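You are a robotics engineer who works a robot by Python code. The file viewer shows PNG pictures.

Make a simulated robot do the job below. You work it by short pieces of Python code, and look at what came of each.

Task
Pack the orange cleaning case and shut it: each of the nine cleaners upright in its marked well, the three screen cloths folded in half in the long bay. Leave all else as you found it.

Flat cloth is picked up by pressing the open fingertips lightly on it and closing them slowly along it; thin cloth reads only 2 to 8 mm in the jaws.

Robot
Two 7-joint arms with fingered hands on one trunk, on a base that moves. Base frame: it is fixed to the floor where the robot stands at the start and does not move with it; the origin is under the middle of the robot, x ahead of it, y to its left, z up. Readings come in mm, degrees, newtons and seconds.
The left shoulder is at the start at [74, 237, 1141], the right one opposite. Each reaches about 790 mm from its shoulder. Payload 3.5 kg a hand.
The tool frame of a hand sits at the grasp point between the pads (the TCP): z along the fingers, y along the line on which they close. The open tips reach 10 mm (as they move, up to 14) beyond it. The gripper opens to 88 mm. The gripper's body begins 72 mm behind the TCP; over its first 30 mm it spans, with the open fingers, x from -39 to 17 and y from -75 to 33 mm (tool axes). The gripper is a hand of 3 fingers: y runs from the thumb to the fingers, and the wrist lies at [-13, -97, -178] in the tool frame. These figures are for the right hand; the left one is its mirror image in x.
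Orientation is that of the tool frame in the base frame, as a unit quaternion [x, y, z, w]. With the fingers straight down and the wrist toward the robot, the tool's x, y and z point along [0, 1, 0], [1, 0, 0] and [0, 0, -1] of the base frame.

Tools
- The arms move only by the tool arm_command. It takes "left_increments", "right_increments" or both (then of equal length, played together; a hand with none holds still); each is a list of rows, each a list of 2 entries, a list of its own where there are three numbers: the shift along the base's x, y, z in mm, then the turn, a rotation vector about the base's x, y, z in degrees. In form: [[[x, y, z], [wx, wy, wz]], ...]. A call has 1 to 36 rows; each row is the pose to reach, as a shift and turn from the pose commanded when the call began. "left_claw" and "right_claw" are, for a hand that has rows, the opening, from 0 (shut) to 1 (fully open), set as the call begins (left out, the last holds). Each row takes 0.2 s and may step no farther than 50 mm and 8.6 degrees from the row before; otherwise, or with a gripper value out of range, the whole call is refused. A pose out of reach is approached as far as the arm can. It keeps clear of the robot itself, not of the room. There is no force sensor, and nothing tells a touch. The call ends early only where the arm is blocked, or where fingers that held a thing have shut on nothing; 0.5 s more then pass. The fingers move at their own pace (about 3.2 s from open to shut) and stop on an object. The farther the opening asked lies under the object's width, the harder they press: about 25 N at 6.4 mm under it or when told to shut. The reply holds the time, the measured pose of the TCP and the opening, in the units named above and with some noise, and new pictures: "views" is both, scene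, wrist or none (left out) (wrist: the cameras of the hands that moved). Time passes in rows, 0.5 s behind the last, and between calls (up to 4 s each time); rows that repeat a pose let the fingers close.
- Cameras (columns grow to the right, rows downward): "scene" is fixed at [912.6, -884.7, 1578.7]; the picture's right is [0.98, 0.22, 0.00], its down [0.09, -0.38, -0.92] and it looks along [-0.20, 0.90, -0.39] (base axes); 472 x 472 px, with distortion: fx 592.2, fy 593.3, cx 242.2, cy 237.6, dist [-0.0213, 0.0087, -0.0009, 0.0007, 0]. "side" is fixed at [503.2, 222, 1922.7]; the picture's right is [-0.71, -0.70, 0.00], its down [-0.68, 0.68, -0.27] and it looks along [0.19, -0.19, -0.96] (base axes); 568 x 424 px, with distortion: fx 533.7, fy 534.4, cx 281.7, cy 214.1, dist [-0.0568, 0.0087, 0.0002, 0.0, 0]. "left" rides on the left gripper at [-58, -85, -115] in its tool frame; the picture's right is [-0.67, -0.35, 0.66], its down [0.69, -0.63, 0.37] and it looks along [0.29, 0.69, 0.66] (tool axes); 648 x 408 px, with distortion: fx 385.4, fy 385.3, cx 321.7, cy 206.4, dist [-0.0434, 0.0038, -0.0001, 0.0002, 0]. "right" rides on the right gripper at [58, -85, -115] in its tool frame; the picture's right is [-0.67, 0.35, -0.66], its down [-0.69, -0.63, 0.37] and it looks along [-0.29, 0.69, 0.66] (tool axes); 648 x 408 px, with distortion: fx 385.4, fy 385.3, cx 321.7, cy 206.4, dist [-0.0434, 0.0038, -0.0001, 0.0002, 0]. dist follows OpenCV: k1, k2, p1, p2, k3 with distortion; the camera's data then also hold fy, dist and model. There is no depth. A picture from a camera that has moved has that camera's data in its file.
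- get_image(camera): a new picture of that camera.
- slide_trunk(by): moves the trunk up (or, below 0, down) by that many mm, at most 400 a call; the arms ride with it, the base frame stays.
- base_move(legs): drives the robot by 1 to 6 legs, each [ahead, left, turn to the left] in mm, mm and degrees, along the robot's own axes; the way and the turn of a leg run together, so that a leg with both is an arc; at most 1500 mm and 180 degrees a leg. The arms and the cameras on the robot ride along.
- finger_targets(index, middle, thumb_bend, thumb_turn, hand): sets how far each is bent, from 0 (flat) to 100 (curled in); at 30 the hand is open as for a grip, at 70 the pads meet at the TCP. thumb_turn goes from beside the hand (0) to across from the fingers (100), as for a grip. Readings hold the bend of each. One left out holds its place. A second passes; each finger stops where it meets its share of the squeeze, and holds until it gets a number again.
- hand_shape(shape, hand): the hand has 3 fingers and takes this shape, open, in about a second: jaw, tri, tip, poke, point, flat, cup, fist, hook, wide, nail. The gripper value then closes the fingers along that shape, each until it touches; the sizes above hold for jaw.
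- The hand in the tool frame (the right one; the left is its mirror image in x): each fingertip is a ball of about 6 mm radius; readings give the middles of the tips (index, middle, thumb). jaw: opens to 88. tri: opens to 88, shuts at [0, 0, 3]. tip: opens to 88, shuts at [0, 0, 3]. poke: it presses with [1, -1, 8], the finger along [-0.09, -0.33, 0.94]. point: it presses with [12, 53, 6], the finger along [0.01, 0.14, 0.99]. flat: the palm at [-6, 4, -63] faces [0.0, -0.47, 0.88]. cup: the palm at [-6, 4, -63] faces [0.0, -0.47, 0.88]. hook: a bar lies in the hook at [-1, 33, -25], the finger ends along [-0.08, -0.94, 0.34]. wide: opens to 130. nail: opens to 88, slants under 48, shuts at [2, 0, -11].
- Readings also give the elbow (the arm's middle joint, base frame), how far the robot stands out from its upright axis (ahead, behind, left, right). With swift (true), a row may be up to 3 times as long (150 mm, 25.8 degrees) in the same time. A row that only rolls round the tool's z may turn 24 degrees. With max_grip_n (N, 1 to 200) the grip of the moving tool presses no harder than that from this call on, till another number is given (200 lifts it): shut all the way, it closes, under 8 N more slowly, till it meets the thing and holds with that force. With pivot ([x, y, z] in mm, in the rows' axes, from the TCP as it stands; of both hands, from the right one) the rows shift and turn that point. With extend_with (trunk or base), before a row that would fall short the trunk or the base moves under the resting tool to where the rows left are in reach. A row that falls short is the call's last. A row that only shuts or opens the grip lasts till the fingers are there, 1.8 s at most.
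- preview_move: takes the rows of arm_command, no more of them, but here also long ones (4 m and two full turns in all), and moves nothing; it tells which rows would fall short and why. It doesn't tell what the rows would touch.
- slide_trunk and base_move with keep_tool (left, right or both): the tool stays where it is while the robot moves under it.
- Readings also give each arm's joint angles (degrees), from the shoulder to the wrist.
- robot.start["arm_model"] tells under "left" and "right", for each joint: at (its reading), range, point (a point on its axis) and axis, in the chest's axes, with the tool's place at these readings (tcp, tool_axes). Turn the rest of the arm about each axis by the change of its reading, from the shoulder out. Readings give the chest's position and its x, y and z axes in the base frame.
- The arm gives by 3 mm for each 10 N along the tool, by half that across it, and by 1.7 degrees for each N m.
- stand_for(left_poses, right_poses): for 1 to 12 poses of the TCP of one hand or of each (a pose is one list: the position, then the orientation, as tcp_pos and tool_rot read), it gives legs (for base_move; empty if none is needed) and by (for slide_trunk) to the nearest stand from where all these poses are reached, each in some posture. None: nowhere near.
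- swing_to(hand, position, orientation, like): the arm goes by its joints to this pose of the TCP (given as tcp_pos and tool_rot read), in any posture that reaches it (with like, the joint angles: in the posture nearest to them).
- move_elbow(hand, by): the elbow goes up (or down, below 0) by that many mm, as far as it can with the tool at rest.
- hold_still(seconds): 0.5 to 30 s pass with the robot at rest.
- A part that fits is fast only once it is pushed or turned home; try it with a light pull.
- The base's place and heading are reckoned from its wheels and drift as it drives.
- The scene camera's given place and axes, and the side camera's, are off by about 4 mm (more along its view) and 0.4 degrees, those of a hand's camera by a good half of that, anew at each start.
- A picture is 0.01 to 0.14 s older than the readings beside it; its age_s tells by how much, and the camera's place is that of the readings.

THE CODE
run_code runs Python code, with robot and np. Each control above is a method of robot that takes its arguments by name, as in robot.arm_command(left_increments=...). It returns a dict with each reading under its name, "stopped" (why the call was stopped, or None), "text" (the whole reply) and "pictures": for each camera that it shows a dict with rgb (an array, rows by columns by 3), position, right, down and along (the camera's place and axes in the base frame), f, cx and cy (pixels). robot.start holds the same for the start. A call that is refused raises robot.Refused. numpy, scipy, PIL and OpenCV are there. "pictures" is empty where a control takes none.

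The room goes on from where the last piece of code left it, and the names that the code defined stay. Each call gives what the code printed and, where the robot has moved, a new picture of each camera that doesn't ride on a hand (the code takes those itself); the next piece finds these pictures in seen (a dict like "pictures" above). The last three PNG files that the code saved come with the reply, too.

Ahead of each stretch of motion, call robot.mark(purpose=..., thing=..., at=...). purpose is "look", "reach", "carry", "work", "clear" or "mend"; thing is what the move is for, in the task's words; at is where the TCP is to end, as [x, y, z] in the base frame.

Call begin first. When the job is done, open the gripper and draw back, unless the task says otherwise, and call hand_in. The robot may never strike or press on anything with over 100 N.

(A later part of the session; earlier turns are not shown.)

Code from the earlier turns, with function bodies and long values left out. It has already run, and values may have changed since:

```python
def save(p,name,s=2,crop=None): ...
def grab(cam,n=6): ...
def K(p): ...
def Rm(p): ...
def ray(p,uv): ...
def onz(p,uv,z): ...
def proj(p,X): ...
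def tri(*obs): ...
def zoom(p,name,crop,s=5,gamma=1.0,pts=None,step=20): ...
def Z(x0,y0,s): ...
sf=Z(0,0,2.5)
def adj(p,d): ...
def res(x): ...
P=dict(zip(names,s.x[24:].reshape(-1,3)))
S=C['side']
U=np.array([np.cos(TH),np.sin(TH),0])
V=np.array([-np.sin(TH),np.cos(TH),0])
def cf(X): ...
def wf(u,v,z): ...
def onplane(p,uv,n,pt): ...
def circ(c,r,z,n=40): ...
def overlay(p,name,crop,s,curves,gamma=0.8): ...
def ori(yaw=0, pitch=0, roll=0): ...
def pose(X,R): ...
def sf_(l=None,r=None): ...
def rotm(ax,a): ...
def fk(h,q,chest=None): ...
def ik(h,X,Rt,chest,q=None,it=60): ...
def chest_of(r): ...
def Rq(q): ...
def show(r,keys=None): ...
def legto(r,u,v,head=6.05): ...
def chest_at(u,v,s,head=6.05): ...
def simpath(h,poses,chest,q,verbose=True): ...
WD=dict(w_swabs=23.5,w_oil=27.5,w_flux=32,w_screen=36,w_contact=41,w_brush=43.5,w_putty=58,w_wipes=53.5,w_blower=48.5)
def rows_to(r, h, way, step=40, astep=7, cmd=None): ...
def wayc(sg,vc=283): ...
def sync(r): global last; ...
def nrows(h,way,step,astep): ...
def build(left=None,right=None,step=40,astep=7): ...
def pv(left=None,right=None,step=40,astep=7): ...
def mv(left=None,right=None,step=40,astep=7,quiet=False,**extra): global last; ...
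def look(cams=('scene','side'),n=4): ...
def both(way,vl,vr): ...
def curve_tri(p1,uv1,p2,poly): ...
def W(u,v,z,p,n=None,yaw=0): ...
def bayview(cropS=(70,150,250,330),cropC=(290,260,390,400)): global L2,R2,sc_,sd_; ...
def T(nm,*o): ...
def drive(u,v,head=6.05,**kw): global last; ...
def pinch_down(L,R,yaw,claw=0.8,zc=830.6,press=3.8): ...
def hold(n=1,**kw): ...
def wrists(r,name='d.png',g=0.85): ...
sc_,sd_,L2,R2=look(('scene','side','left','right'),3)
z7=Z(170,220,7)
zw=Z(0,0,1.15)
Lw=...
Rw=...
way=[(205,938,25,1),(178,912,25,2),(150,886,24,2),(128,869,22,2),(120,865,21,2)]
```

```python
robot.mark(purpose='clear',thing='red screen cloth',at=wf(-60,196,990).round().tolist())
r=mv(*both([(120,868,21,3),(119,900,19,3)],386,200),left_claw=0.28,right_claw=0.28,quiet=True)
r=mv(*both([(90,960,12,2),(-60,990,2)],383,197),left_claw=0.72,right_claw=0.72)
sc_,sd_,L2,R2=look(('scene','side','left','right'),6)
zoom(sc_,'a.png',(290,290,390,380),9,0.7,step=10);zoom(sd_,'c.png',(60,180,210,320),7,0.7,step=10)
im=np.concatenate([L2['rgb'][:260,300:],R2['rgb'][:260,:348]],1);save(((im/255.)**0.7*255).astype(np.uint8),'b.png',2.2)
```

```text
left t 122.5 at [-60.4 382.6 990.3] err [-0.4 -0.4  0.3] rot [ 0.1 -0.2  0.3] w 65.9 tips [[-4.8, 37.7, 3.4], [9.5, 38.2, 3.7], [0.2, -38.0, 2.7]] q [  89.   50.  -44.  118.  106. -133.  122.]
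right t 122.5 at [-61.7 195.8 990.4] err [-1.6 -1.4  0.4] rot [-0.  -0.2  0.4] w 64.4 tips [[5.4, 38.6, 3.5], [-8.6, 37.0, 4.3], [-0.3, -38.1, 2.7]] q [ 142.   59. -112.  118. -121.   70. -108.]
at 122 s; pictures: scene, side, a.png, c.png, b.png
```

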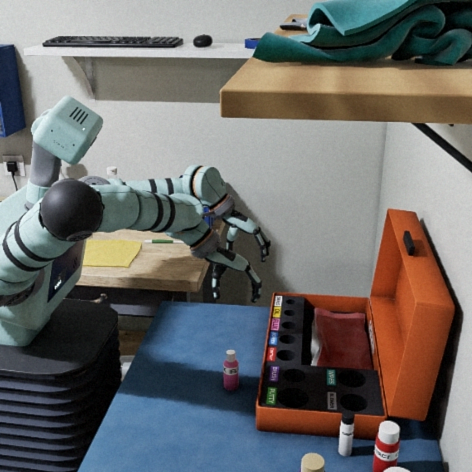

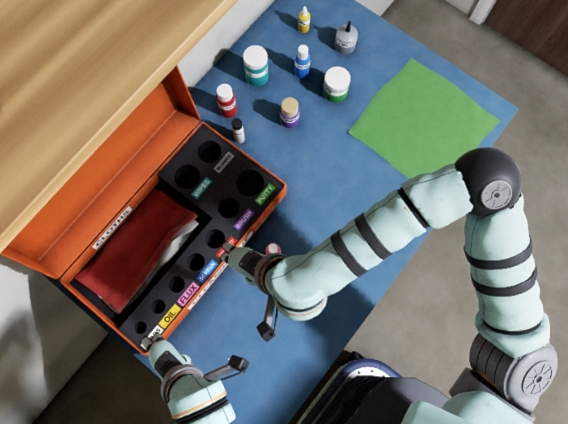

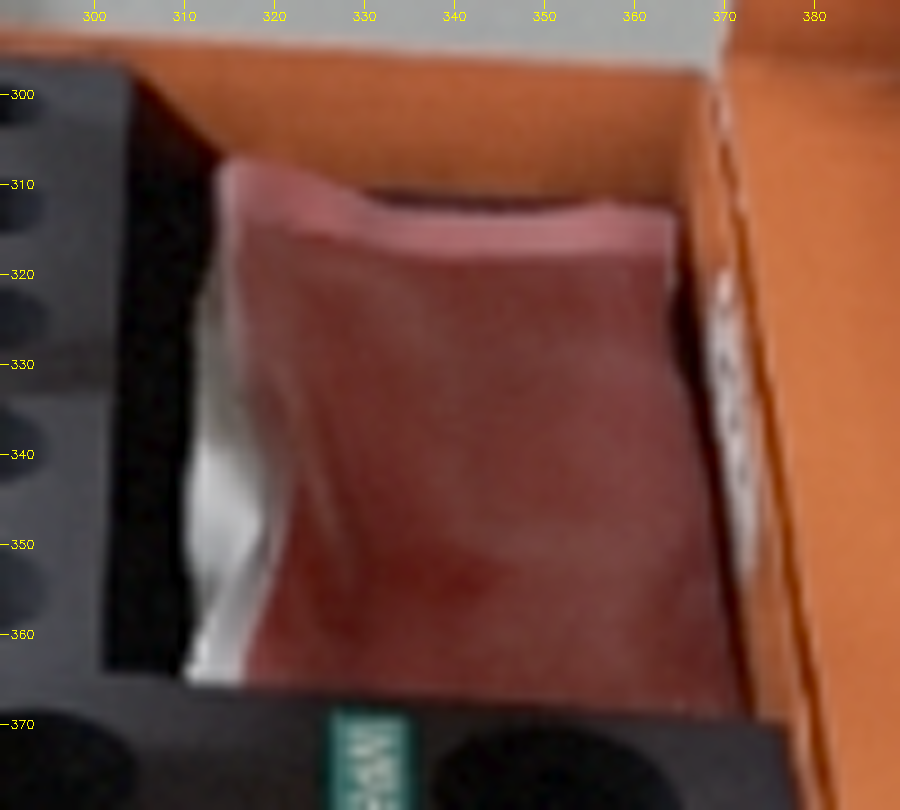

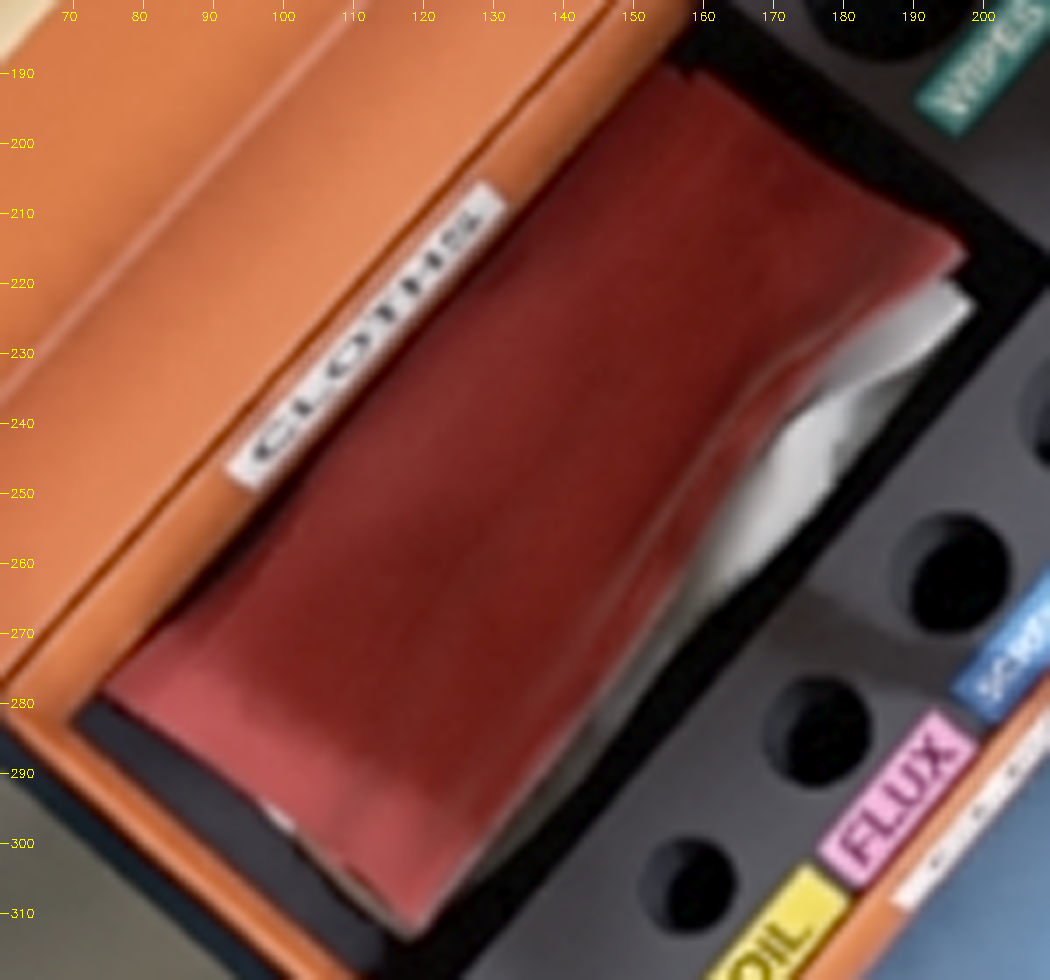

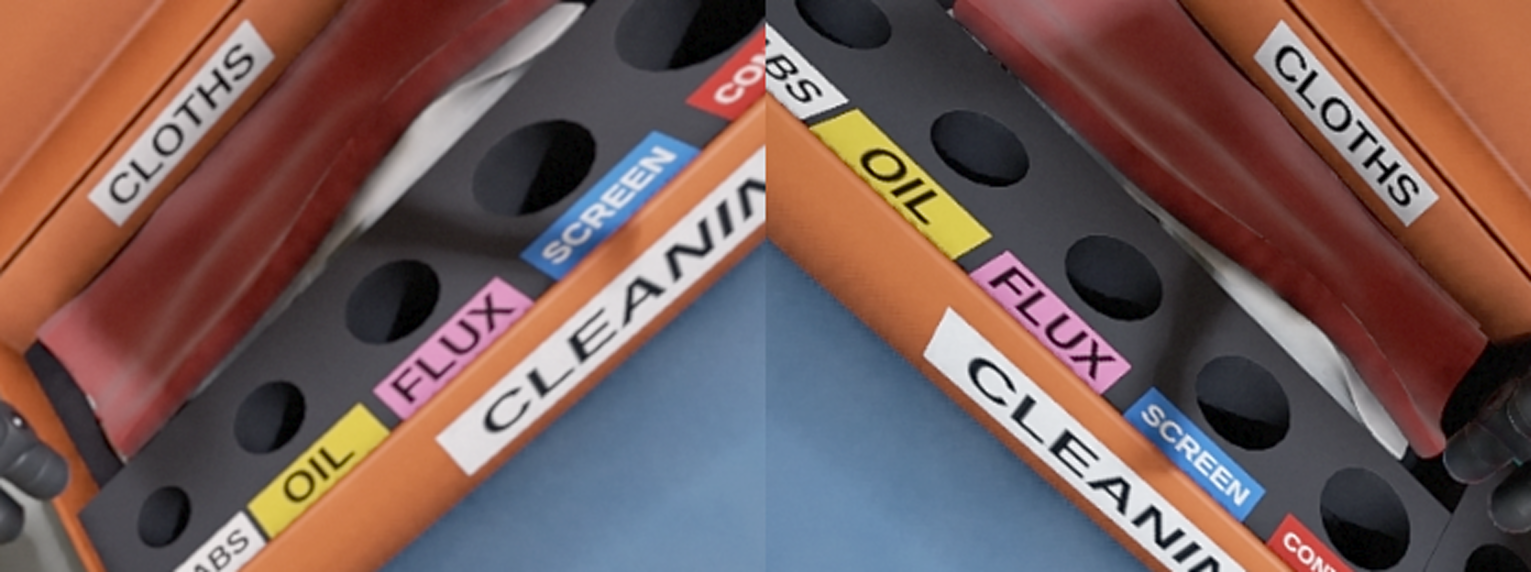

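```python
print([cf(onz(S,sf(*p),0)) for p in [(1190,62),(1419,200),(985,10)]])
ok=min(abs(cf(onz(S,sf(*p),0))[1]) for p in [(1190,62),(1419,200)])>1000
if ok:
    robot.mark(purpose='reach',thing='green screen cloth',at=wf(-143,-411,830).round().tolist())
    r=drive(-596,-310)
    sc_,sd_,L2,R2=look(('scene','side','left','right'),6)
    V2=(L2,R2)
    grn=[P['green_FL'],np.array([768.4,-477.7,822.7]),np.array([518.9,-495.9,822.7]),np.array([494.2,-250.6,822.7]),P['green_FL']]
    cur=[circ(P[k],WD[k]/2,869.3) for k in WD]+[np.array(grn)]
    overlay(L2,'a.png',(0,0,648,408),2,cur,0.7);overlay(R2,'b.png',(0,0,648,408),2,cur,0.7)
```

```text
[array([   -3.1, -1288.8,     0. ]), array([ -439.5, -1308.2,     0. ]), array([  325.3, -1154.4,     0. ])]
stopped None base [-599.9 -307.1    0. ] 5.8 L [ -65.2 -209.9  989.5] R [ -65.4 -396.5  990.3]
at 126 s; pictures: scene, side, a.png, b.png
```

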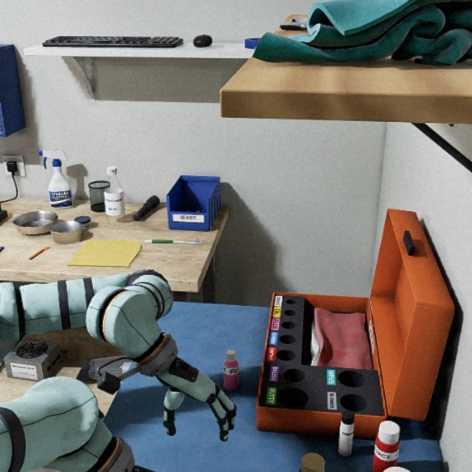

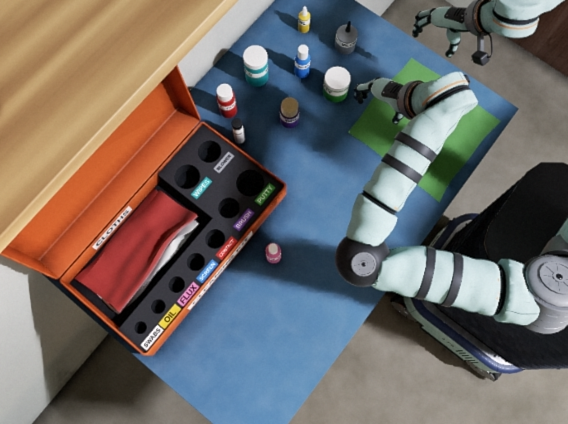

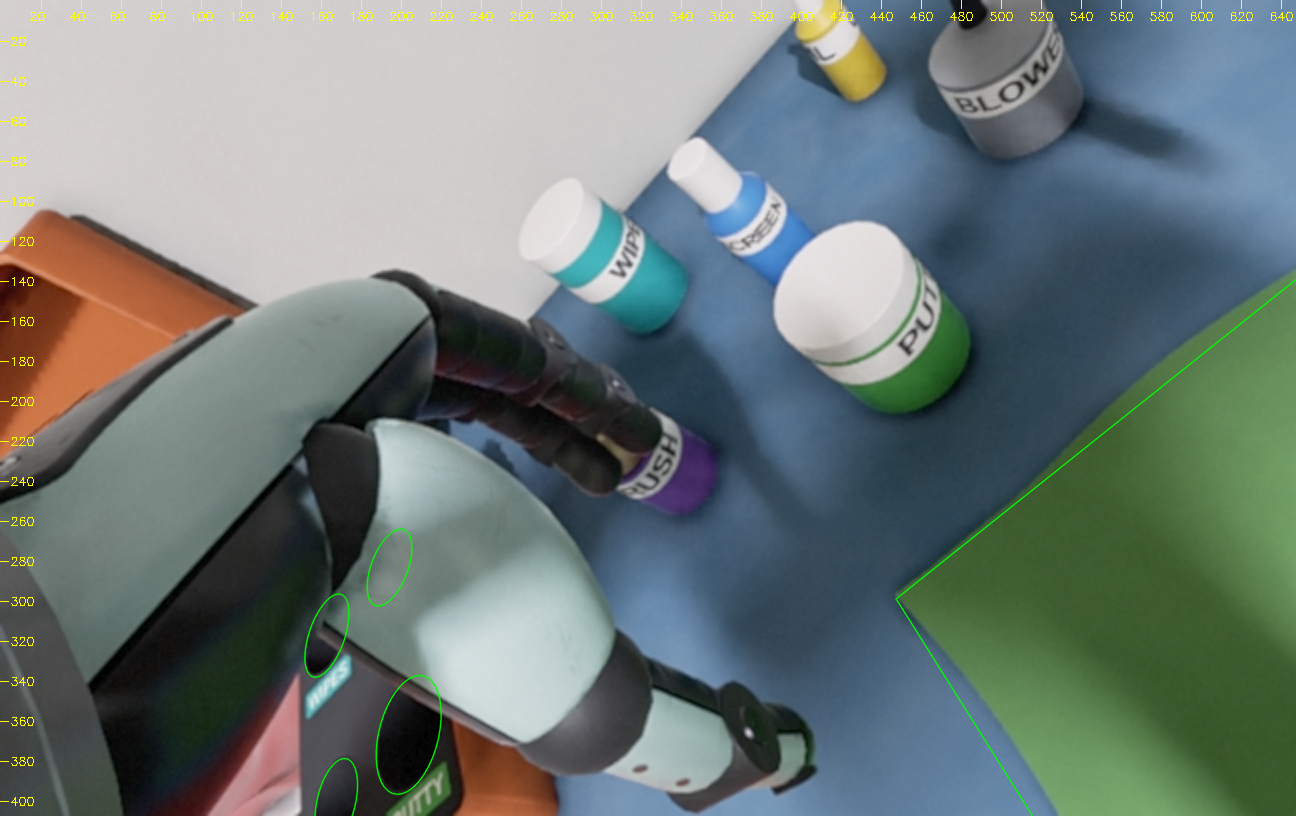

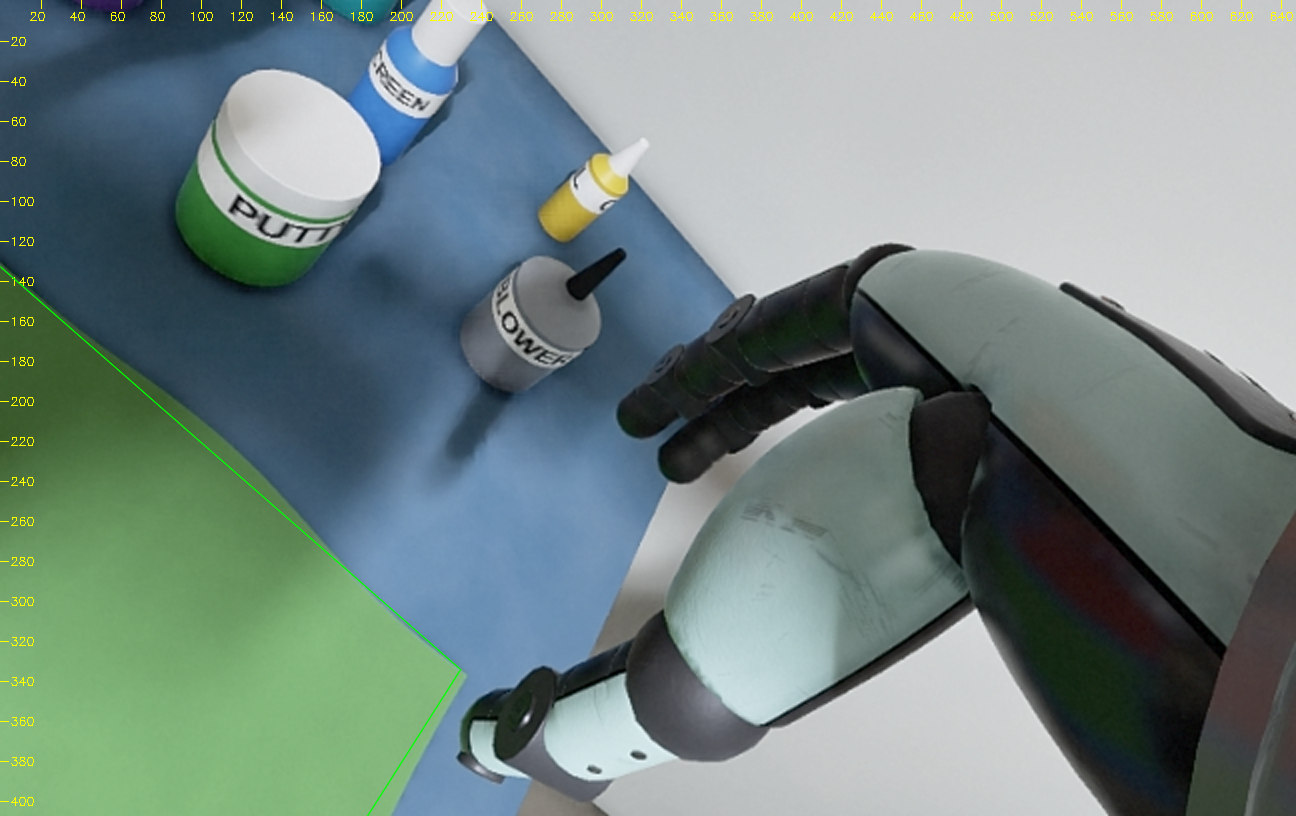

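```python
r=pinch_down((-141,-227),(-143.5,-413),-1,claw=0.72)
robot.mark(purpose='work',thing='green screen cloth',at=wf(-143.5,-413,830).round().tolist())
r=hold(1,left_claw=0.35,right_claw=0.35,views='wrist');wrists(r)
```

```text
every row is in reach
left t 128.5 at [-141.6 -228.   838.1] err [-0.5 -1.1  0.1] rot [-0.2 -0.   0.1] w 65.9 tips [[-4.8, 37.7, 3.4], [9.5, 38.2, 3.7], [0.2, -38.0, 2.7]] q [  71.   46.  -57.  133.   84. -130.  133.]
right t 128.5 at [-142.4 -413.8  838.3] err [ 1.2 -0.7  0.3] rot [0.1 0.2 0.1] w 64.4 tips [[5.4, 38.6, 3.5], [-8.6, 37.0, 4.3], [-0.3, -38.1, 2.7]] q [ 127.   53. -119.  135. -152.   76.  -78.]
left t 129.4 at [-141.4 -227.8  830.3] err [-0.3 -0.8  3.6] rot [-0.1 -0.5  0.1] w 65.5 tips [[-4.8, 37.7, 3.4], [9.6, 38.3, 3.3], [0.2, -38.0, 2.7]] q [  69.   46.  -57.  132.   81. -129.  132.]
right t 129.4 at [-142.8 -413.8  829.8] err [ 0.8 -0.7  3.3] rot [ 0.1 -0.4  0.1] w 64.4 tips [[5.4, 38.6, 3.5], [-9.3, 38.4, 2.7], [-0.3, -38.1, 2.7]] q [ 126.   52. -120.  135. -155.   76.  -76.]
left t 130.7 at [-139.5 -227.8  829.1] err [ 1.6 -0.6  2.4] rot [-0.1 -0.3  0.1] w 14.4 tips [[-5.0, 9.8, 2.4], [9.8, 12.8, 1.9], [-0.5, -6.0, 0.1]] q [  69.   46.  -57.  132.   81. -129.  132.]
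right t 130.7 at [-141.3 -414.   827.7] err [ 2.3 -0.8  1.2] rot [ 0.1 -0.1  0.1] w 21.1 tips [[5.2, 8.6, -0.1], [-9.0, 15.8, 1.1], [2.5, 1.0, -4.3]] q [ 126.   52. -120.  135. -155.   76.  -76.]
at 131 s; pictures: scene, side, d.png
```

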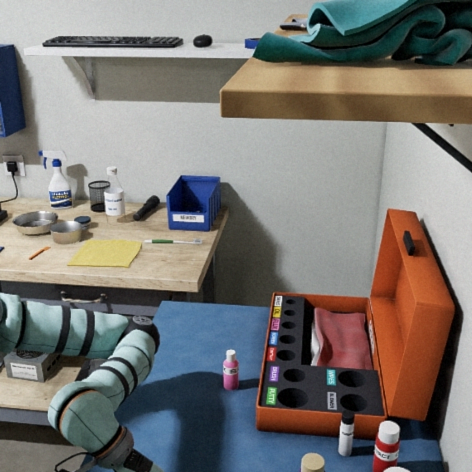

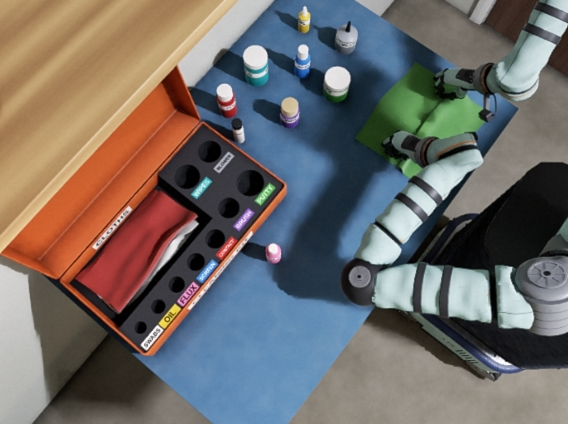

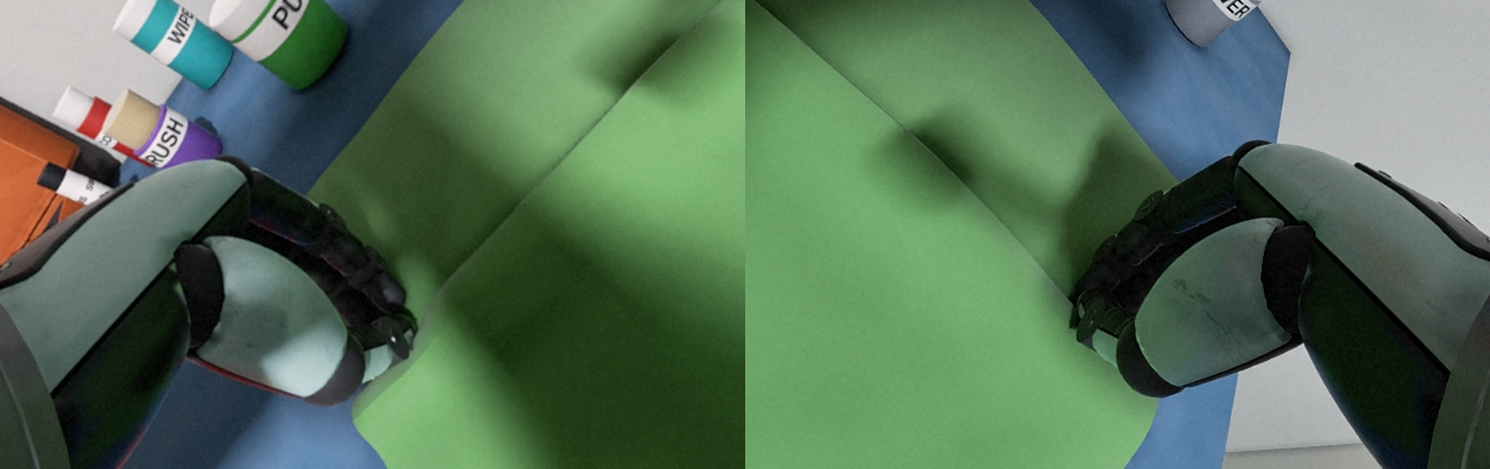

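```python
sc_,sd_,L2,R2=look(('scene','side','left','right'),6)
zoom(L2,'a.png',(250,160,480,408),4,0.6);zoom(R2,'b.png',(190,160,420,408),4,0.6);zoom(sd_,'c.png',(340,40,510,200),6,0.8)
```

```text
at 131 s; pictures: a.png, b.png, c.png
```

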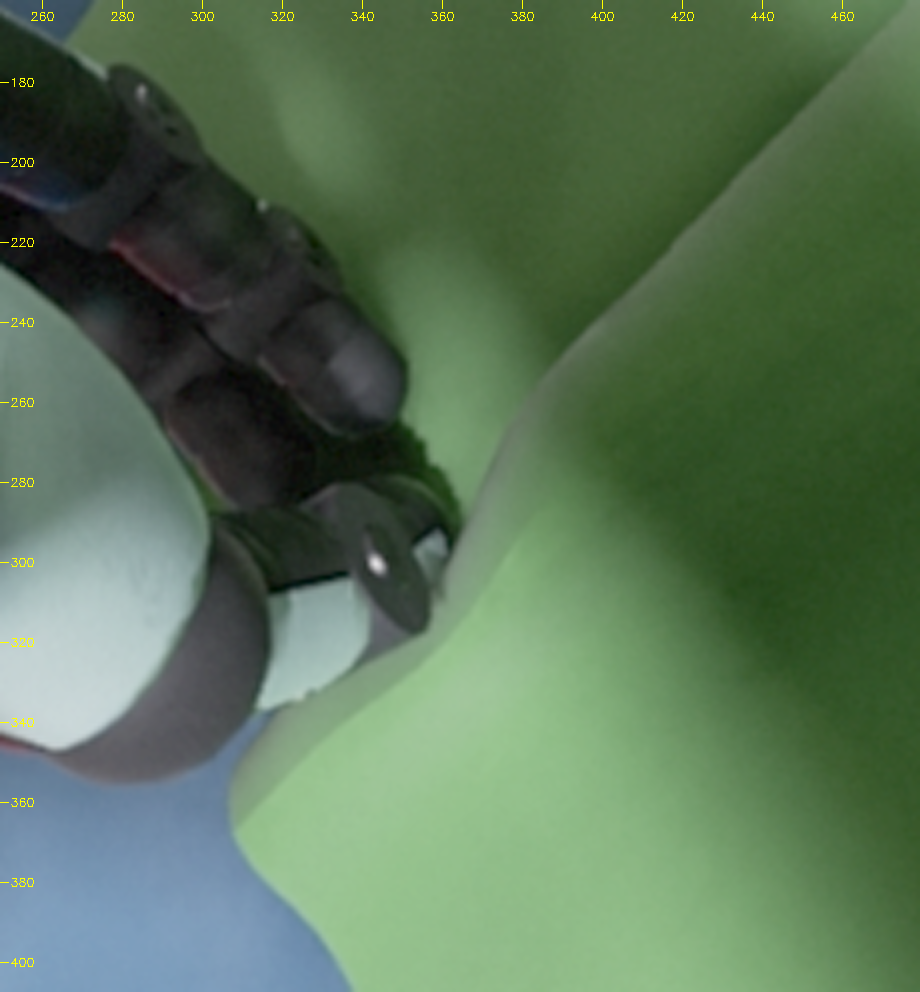

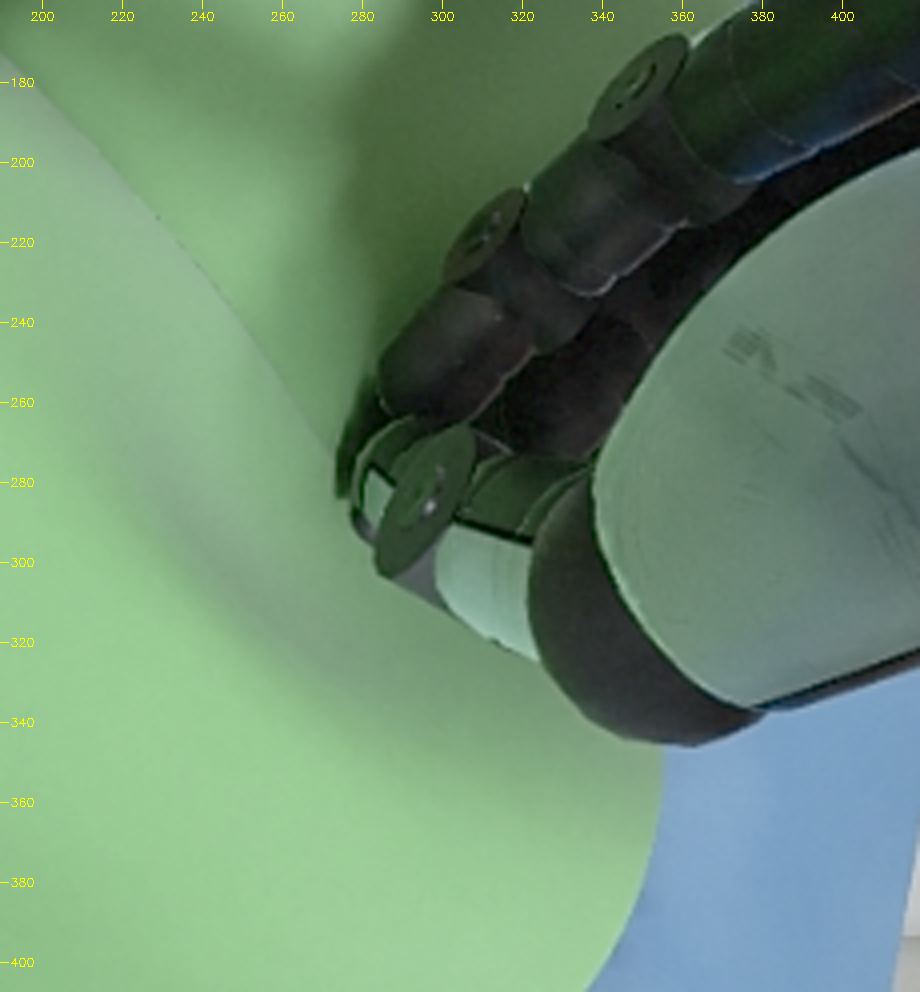

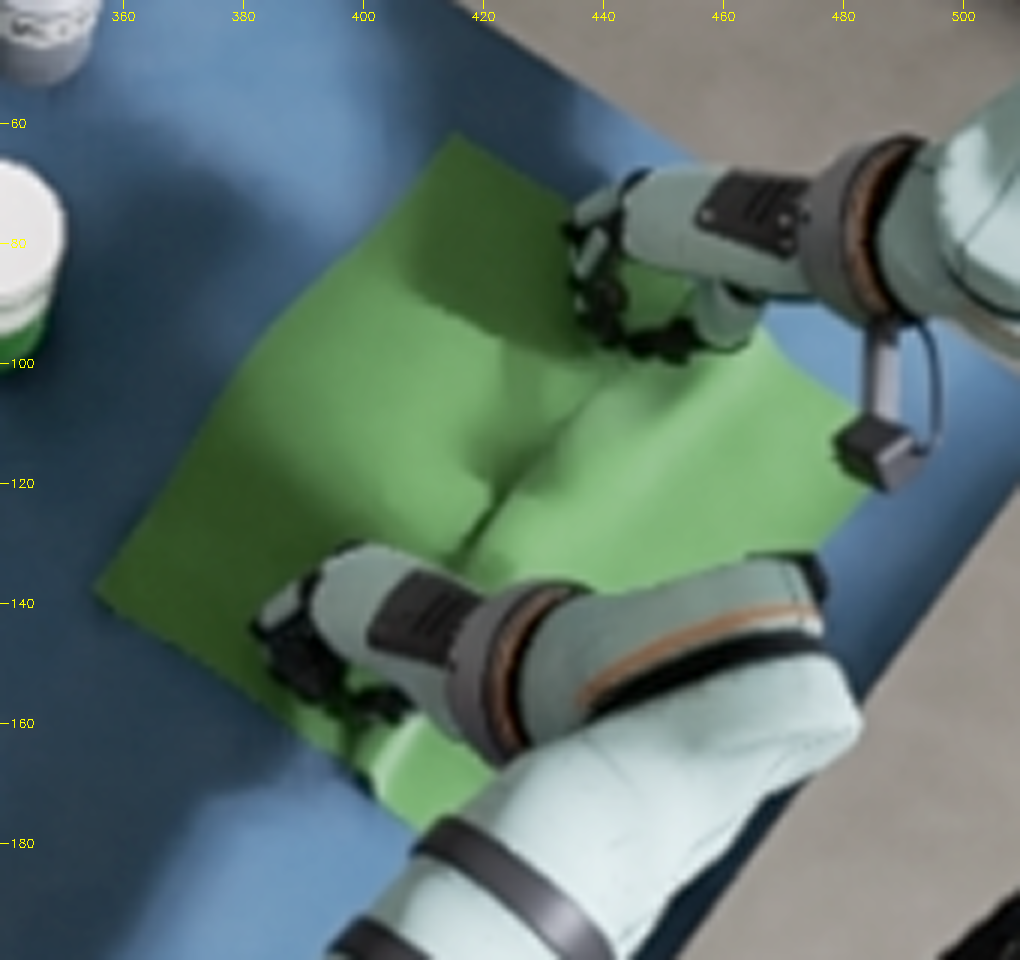

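```python
z6=Z(340,40,6)
print([cf(onz(sd_,z6(*p),840)) for p in [(378,775),(755,340),(500,560)]],[cf(onz(sd_,z6(*p),822)) for p in [(92,590),(458,133)]])
print([cf(onz(L2,Z(250,160,4)(*p),840)) for p in [(232,820),(440,620),(560,400)]],[cf(onz(R2,Z(190,160,4)(*p),836)) for p in [(660,800),(330,640),(100,380)]])
robot.mark(purpose='mend',thing='green screen cloth',at=wf(-160,-413,830).round().tolist())
r=mv([W(-141,-227,858,0,2,yaw=-1)],[W(-143.5,-413,858,0,2,yaw=-1)],quiet=True)
r=mv([W(-160,-227,858,0.7,6,yaw=-1)],[W(-160,-413,858,0.7,6,yaw=-1)],left_claw=0.68,right_claw=0.68,views='wrist');wrists(r)
sd_,=look(('side',),4);zoom(sd_,'c.png',(340,40,510,200),6,0.8)
```

```text
[array([-166.6, -194.8,  840. ]), array([-178.7, -427.3,  840. ]), array([-153.8, -292. ,  840. ])] [array([ -40.5, -196.3,  822. ]), array([ -38.3, -441.5,  822. ])]
[array([-165.3, -206.7,  840. ]), array([-164. , -233.4,  840. ]), array([-156.2, -252.5,  840. ])] [array([-159.6, -443.3,  836. ]), array([-168.2, -405.6,  836. ]), array([-163.5, -377.6,  836. ])]
left t 133.4 at [-160.4 -228.6  858.4] err [-0.2 -1.6  0.4] rot [-0.2  0.   0.1] w 57.7 tips [[-5.3, 35.8, 3.0], [9.3, 35.9, 2.8], [0.5, -37.0, 1.8]] q [  76.   48.  -59.  138.   92. -134.  142.]
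right t 133.4 at [-158.2 -414.5  858.1] err [ 2.  -1.3  0.1] rot [ 0.1  0.2 -0.1] w 59.7 tips [[5.3, 36.3, 2.5], [-9.1, 36.5, 4.1], [0.1, -36.7, 1.5]] q [ 130.   54. -118.  139. -151.   78.  -77.]
at 133 s; pictures: scene, side, d.png, c.png
```

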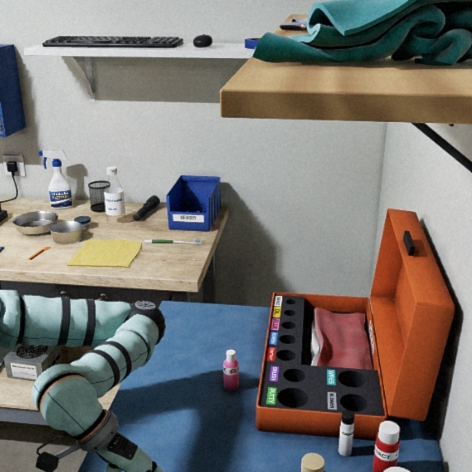

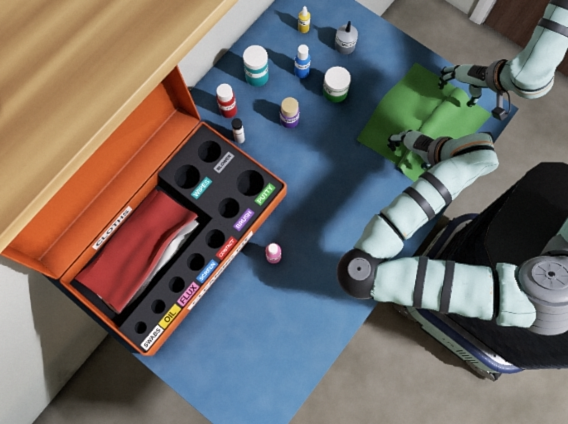

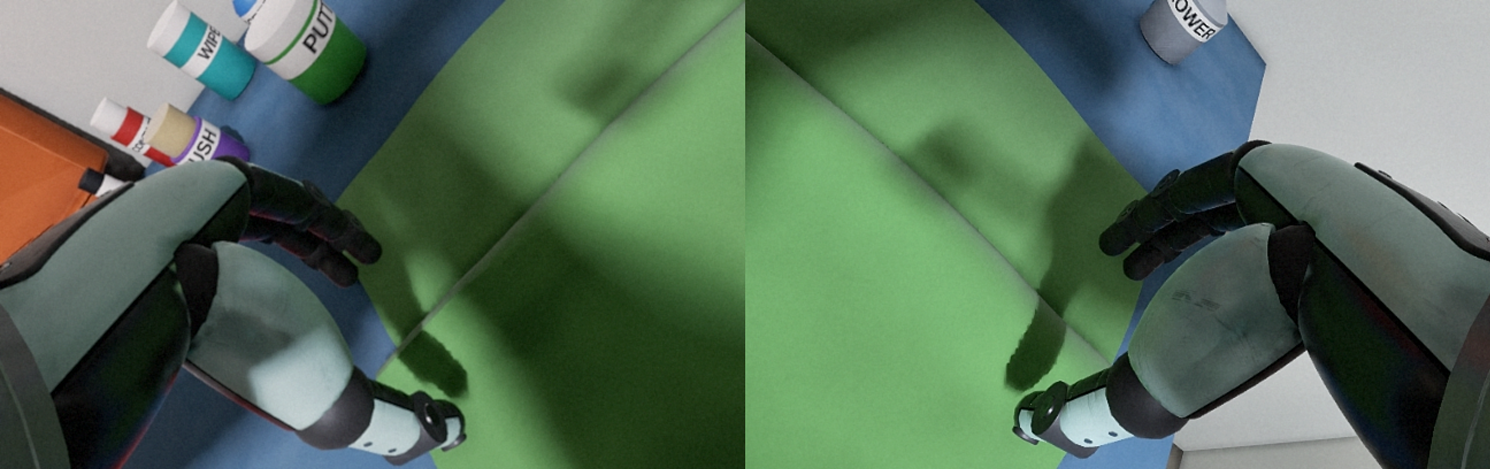

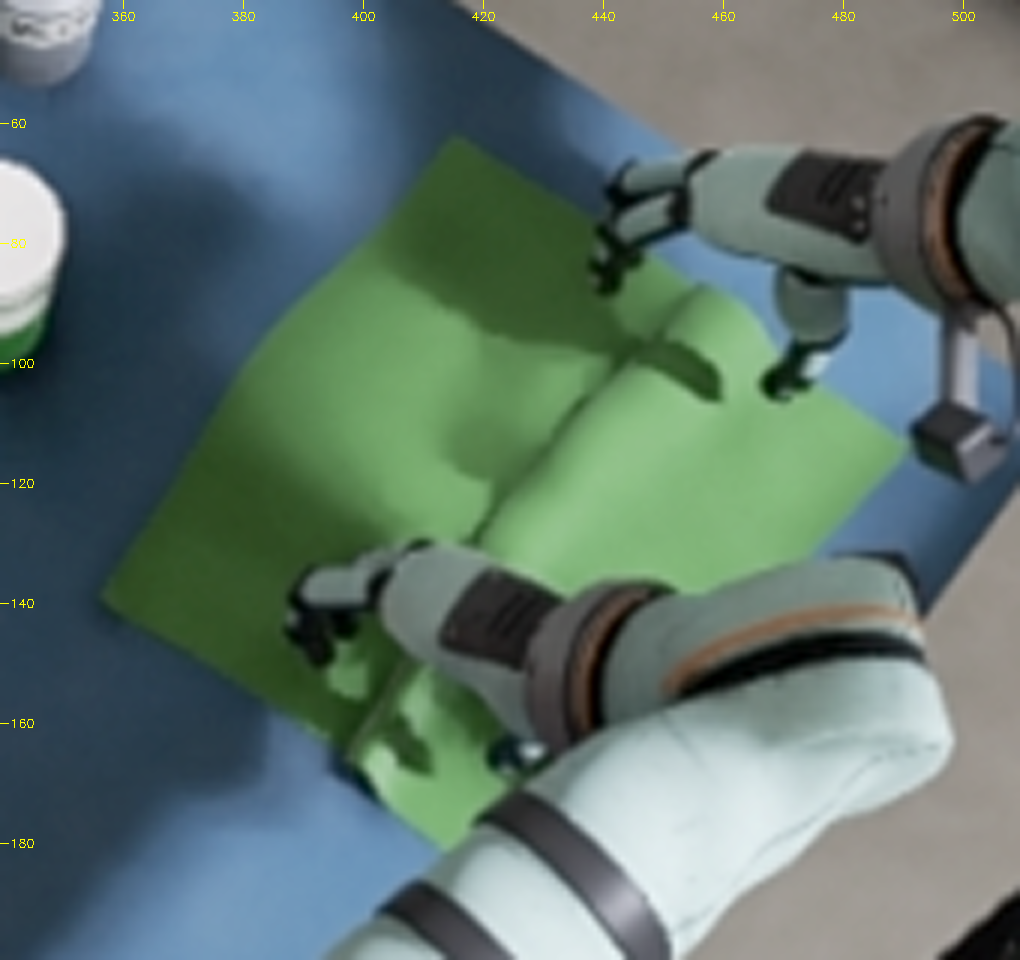

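```python
r=mv([W(-154,-226,840,1.2,1,yaw=-1),W(-154,-226,826.5,1.2,2,yaw=-1)],[W(-156,-412,840,1.4,1,yaw=-1),W(-156,-412,826.5,1.4,2,yaw=-1)])
r=hold(1,left_claw=0,right_claw=0,views='wrist');wrists(r)
```

```text
left t 134.5 at [-154.9 -226.6  830.1] err [-0.9 -0.7  3.6] rot [-0.1  0.4  0.1] w 57.3 tips [[-5.3, 35.8, 3.0], [9.3, 35.9, 2.8], [0.5, -37.0, 1.8]] q [  69.   46.  -59.  135.   82. -131.  135.]
right t 134.5 at [-154.9 -412.8  830.1] err [ 1.2 -0.7  3.6] rot [-0.2  0.3 -0.1] w 59.3 tips [[5.3, 36.3, 2.5], [-10.0, 35.3, 3.9], [-1.2, -35.9, 2.5]] q [ 126.   51. -120.  137. -157.   79.  -74.]
left t 137.2 at [-154.5 -226.7  828.4] err [-0.4 -0.7  1.9] rot [-0.1  0.3  0.1] w 15.2 tips [[-8.2, 3.9, 0.0], [9.1, 8.0, -0.5], [-1.6, -7.4, -1.2]] q [  69.   46.  -59.  135.   82. -132.  136.]
right t 137.2 at [-154.5 -413.   827.4] err [ 1.6 -0.9  0.9] rot [-0.1  0.1 -0.1] w 16.0 tips [[6.0, 3.9, -0.4], [-8.5, 4.8, -0.9], [1.4, -6.7, -1.6]] q [ 126.   50. -120.  137. -158.   80.  -74.]
at 137 s; pictures: scene, side, d.png
```

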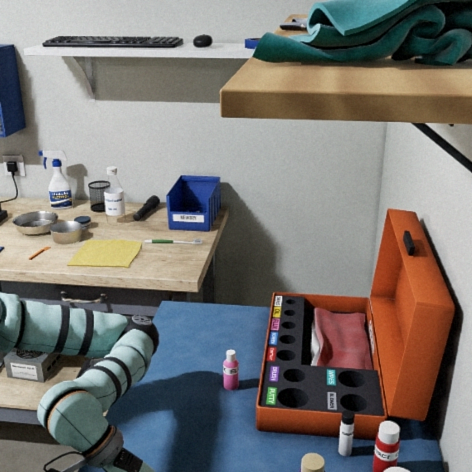

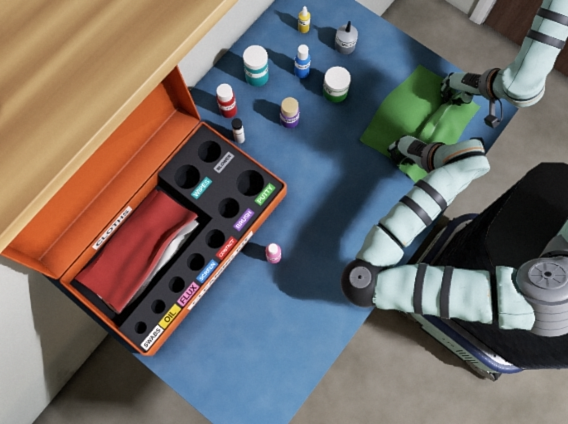

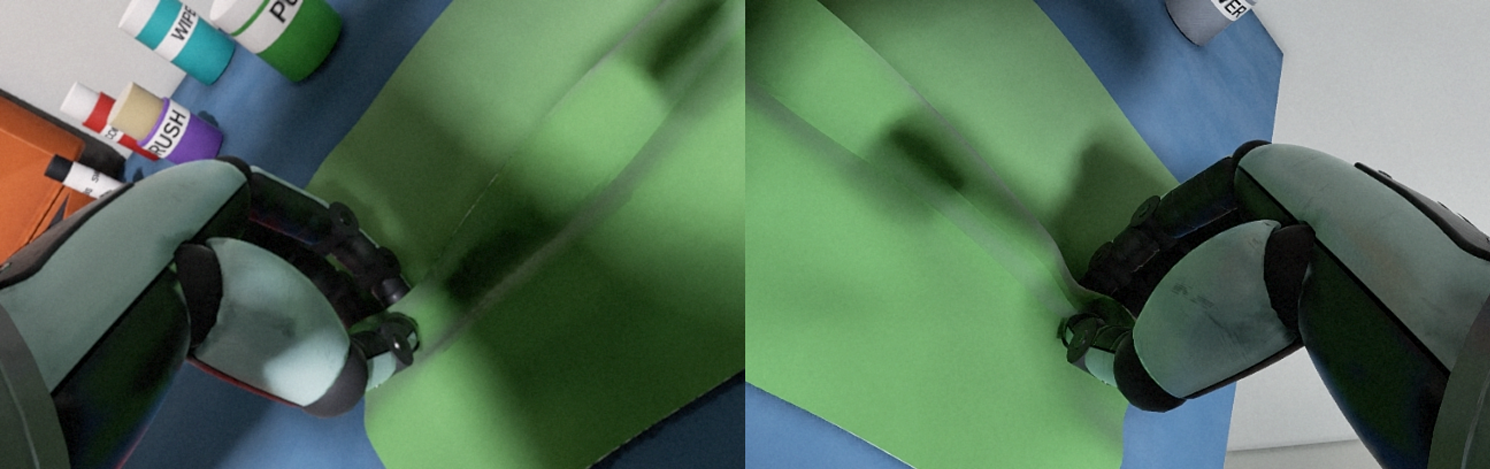

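```python
robot.mark(purpose='carry',thing='green screen cloth',at=wf(120,200,872).round().tolist())
r=mv([W(-154,-226,855,1,2,yaw=-1),W(-135,-226,960,4,4),W(-115,-226,1045,8,3)],[W(-156,-412,855,1,2,yaw=-1),W(-135,-412,960,4,4),W(-115,-412,1045,8,3)],views='wrist');wrists(r)
```

```text
left t 139.9 at [-115.2 -227.3 1045.5] err [-0.1 -1.3  0.5] rot [ 0.1  0.  -0.1] w 0.0 tips [[-5.7, -0.4, 3.0], [10.6, 1.9, 3.6], [-0.6, -9.0, 2.0]] q [ 102.   54.  -48.  127.  118. -138.  138.]
right t 139.9 at [-114.  -413.4 1045.2] err [ 1.1 -1.3  0.2] rot [ 0.1 -0.2  0.3] w 0.0 tips [[4.4, 1.2, 3.2], [-9.7, -0.9, 2.6], [1.1, -10.9, 2.0]] q [ 153.   67. -111.  129. -122.   77. -107.]
at 140 s; pictures: scene, side, d.png
```

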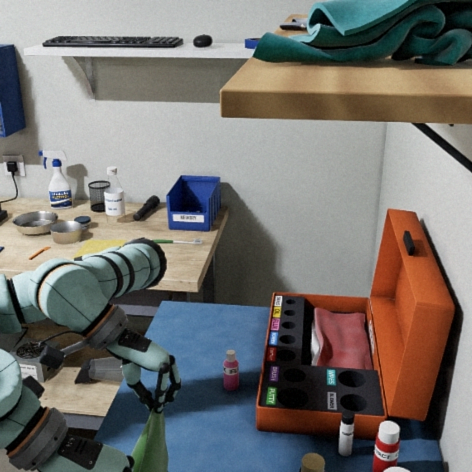

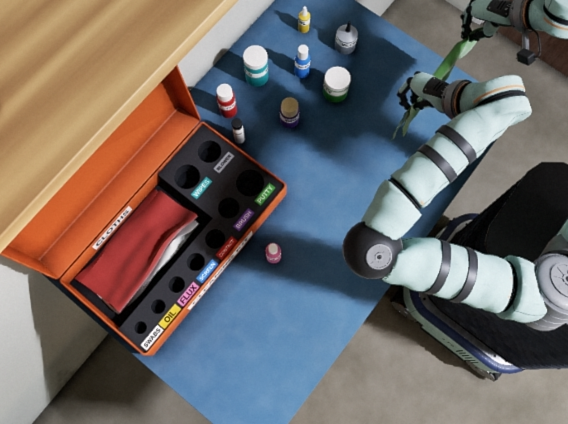

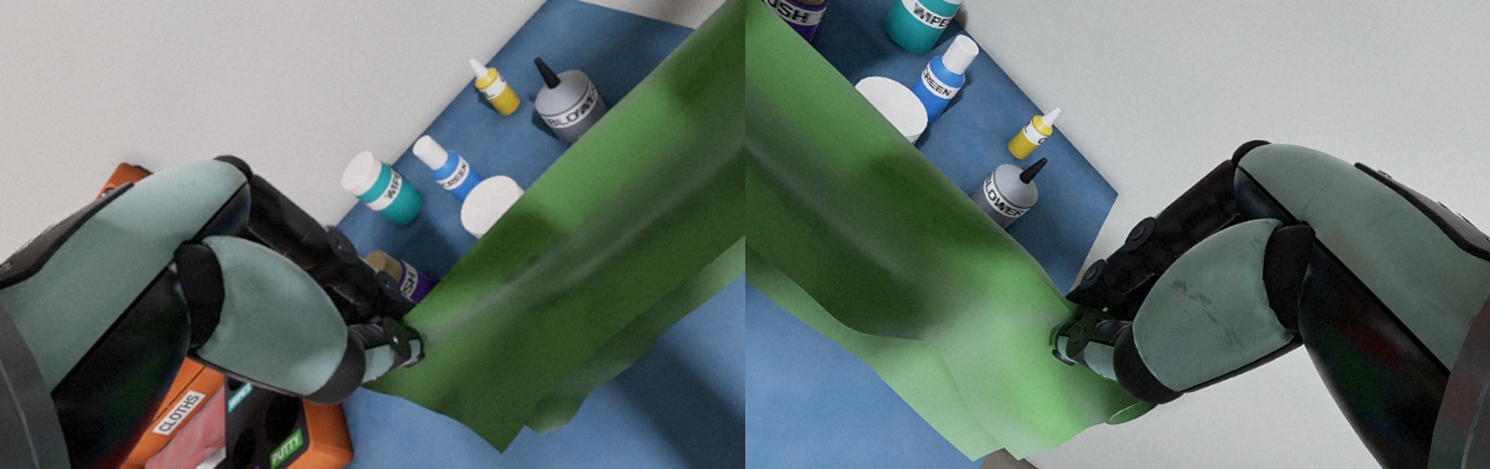

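```python
r=drive(-596,290)
sc_,sd_,L2,R2=look(('scene','side','left','right'),1)
sc_,sd_,L2,R2=look(('scene','side','left','right'),3)
zoom(sc_,'a.png',(185,230,255,350),9,0.6,step=10)
im=np.concatenate([L2['rgb'],R2['rgb']],1);save(im,'c.png',1.15)
```

```text
stopped None base [-590.9  290.6    0. ] 5.6 L [-111.7  374.2 1045. ] R [-110.7  188.1 1044.4]
at 145 s; pictures: scene, side, a.png, c.png
```

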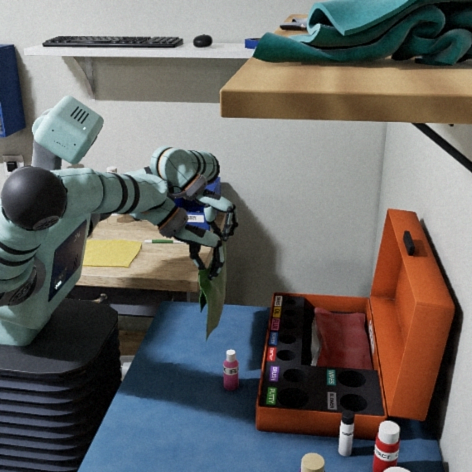

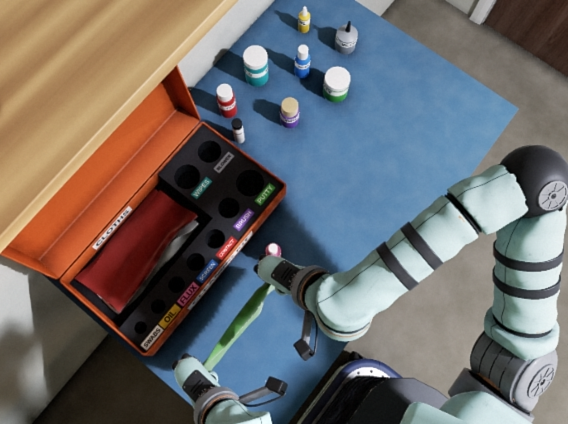

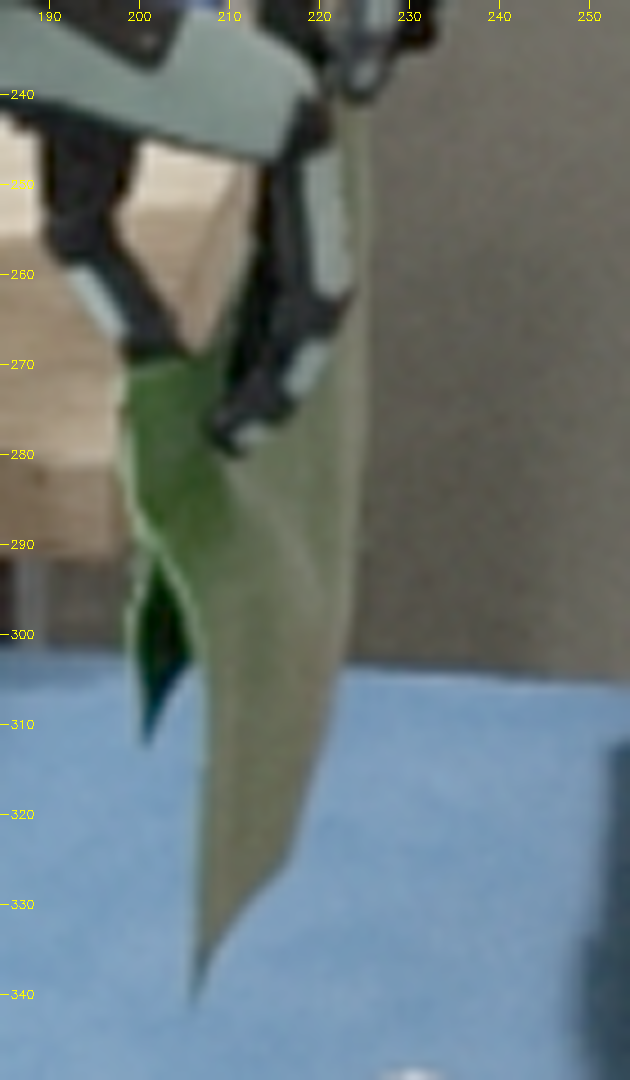

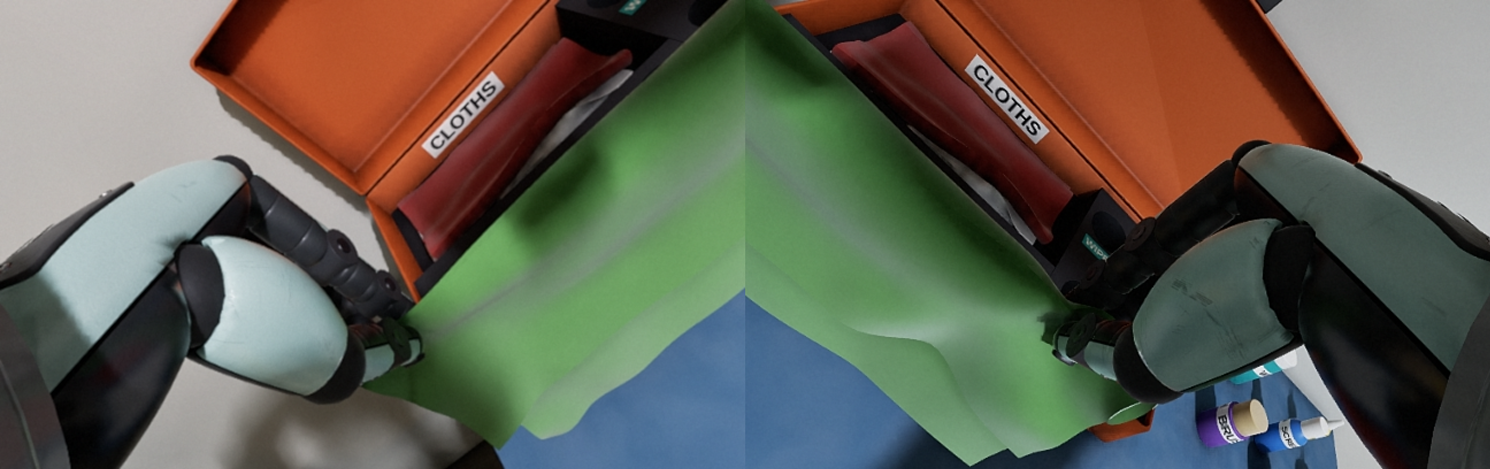

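```python
z9=Z(185,230,9)
def zR(X,Y): return (X/1.15-648-.5,Y/1.15-.5)
T('far R',(sc_,z9(193,1008)),(R2,zR(970,466)))
T('near R',(sc_,z9(147,747)),(R2,zR(1018,458)))
for v in (395,405,415):
    print(v,'near L',cf(onplane(L2,zw(500,450),V,wf(0,v,0))),'far L',cf(onplane(L2,zw(540,440),V,wf(0,v,0))))
for u in (-135,-125,-115,-105):
    print(u,'near L',cf(onplane(L2,zw(500,450),U,wf(u,0,0))),'far L',cf(onplane(L2,zw(540,440),U,wf(u,0,0))))
polyL=[zw(*p) for p in [(500,450),(530,405),(590,370),(620,330),(680,280),(745,230)]]
polyR=[zR(*p) for p in [(1018,458),(960,400),(935,345),(850,325),(745,235)]]
polyL2=[zw(*p) for p in [(540,440),(575,425),(595,400),(640,370),(745,290)]]
polyR2=[zR(*p) for p in [(970,466),(900,410),(850,370),(745,295)]]
print([curve_tri(R2,p,L2,polyL) for p in polyR[1:]]);print([curve_tri(R2,p,L2,polyL2) for p in polyR2[1:]])
zoom(L2,'a.png',(330,200,648,408),3.5,0.8)
```

```text
far R [-118.9  147.1  908.5] [0.6, 0.6]
near R [-129.3  154.9  971.3] [0.9, 0.9]
395 near L [-129.6  395.   957. ] far L [-113.7  395.   901.5]
405 near L [-119.4  405.   933.6] far L [-101.6  405.   871.3]
415 near L [-109.3  415.   910.2] far L [-89.5 415.  841.1]
-135 near L [-135.   389.6  969.5] far L [-135.   377.4  954.7]
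-125 near L [-125.   399.5  946.5] far L [-125.   385.6  929.7]
-115 near L [-115.   409.4  923.4] far L [-115.   393.9  904.8]
-105 near L [-105.   419.2  900.4] far L [-105.   402.2  879.8]
[(0.2, array([-392.8,  355.4, 1513.8])), (5.5, array([-284.5,  269. , 1286.7])), (0.0, array([-578.8,  249.5, 1916.7])), (0.0, array([-72. , 318. , 860.2]))]
[(0.0, array([-265.8,  270.9, 1282.4])), (0.2, array([-282.3,  255.7, 1322.2])), (0.0, array([-405. ,  160.5, 1632.8]))]
at 145 s; pictures: a.png
```

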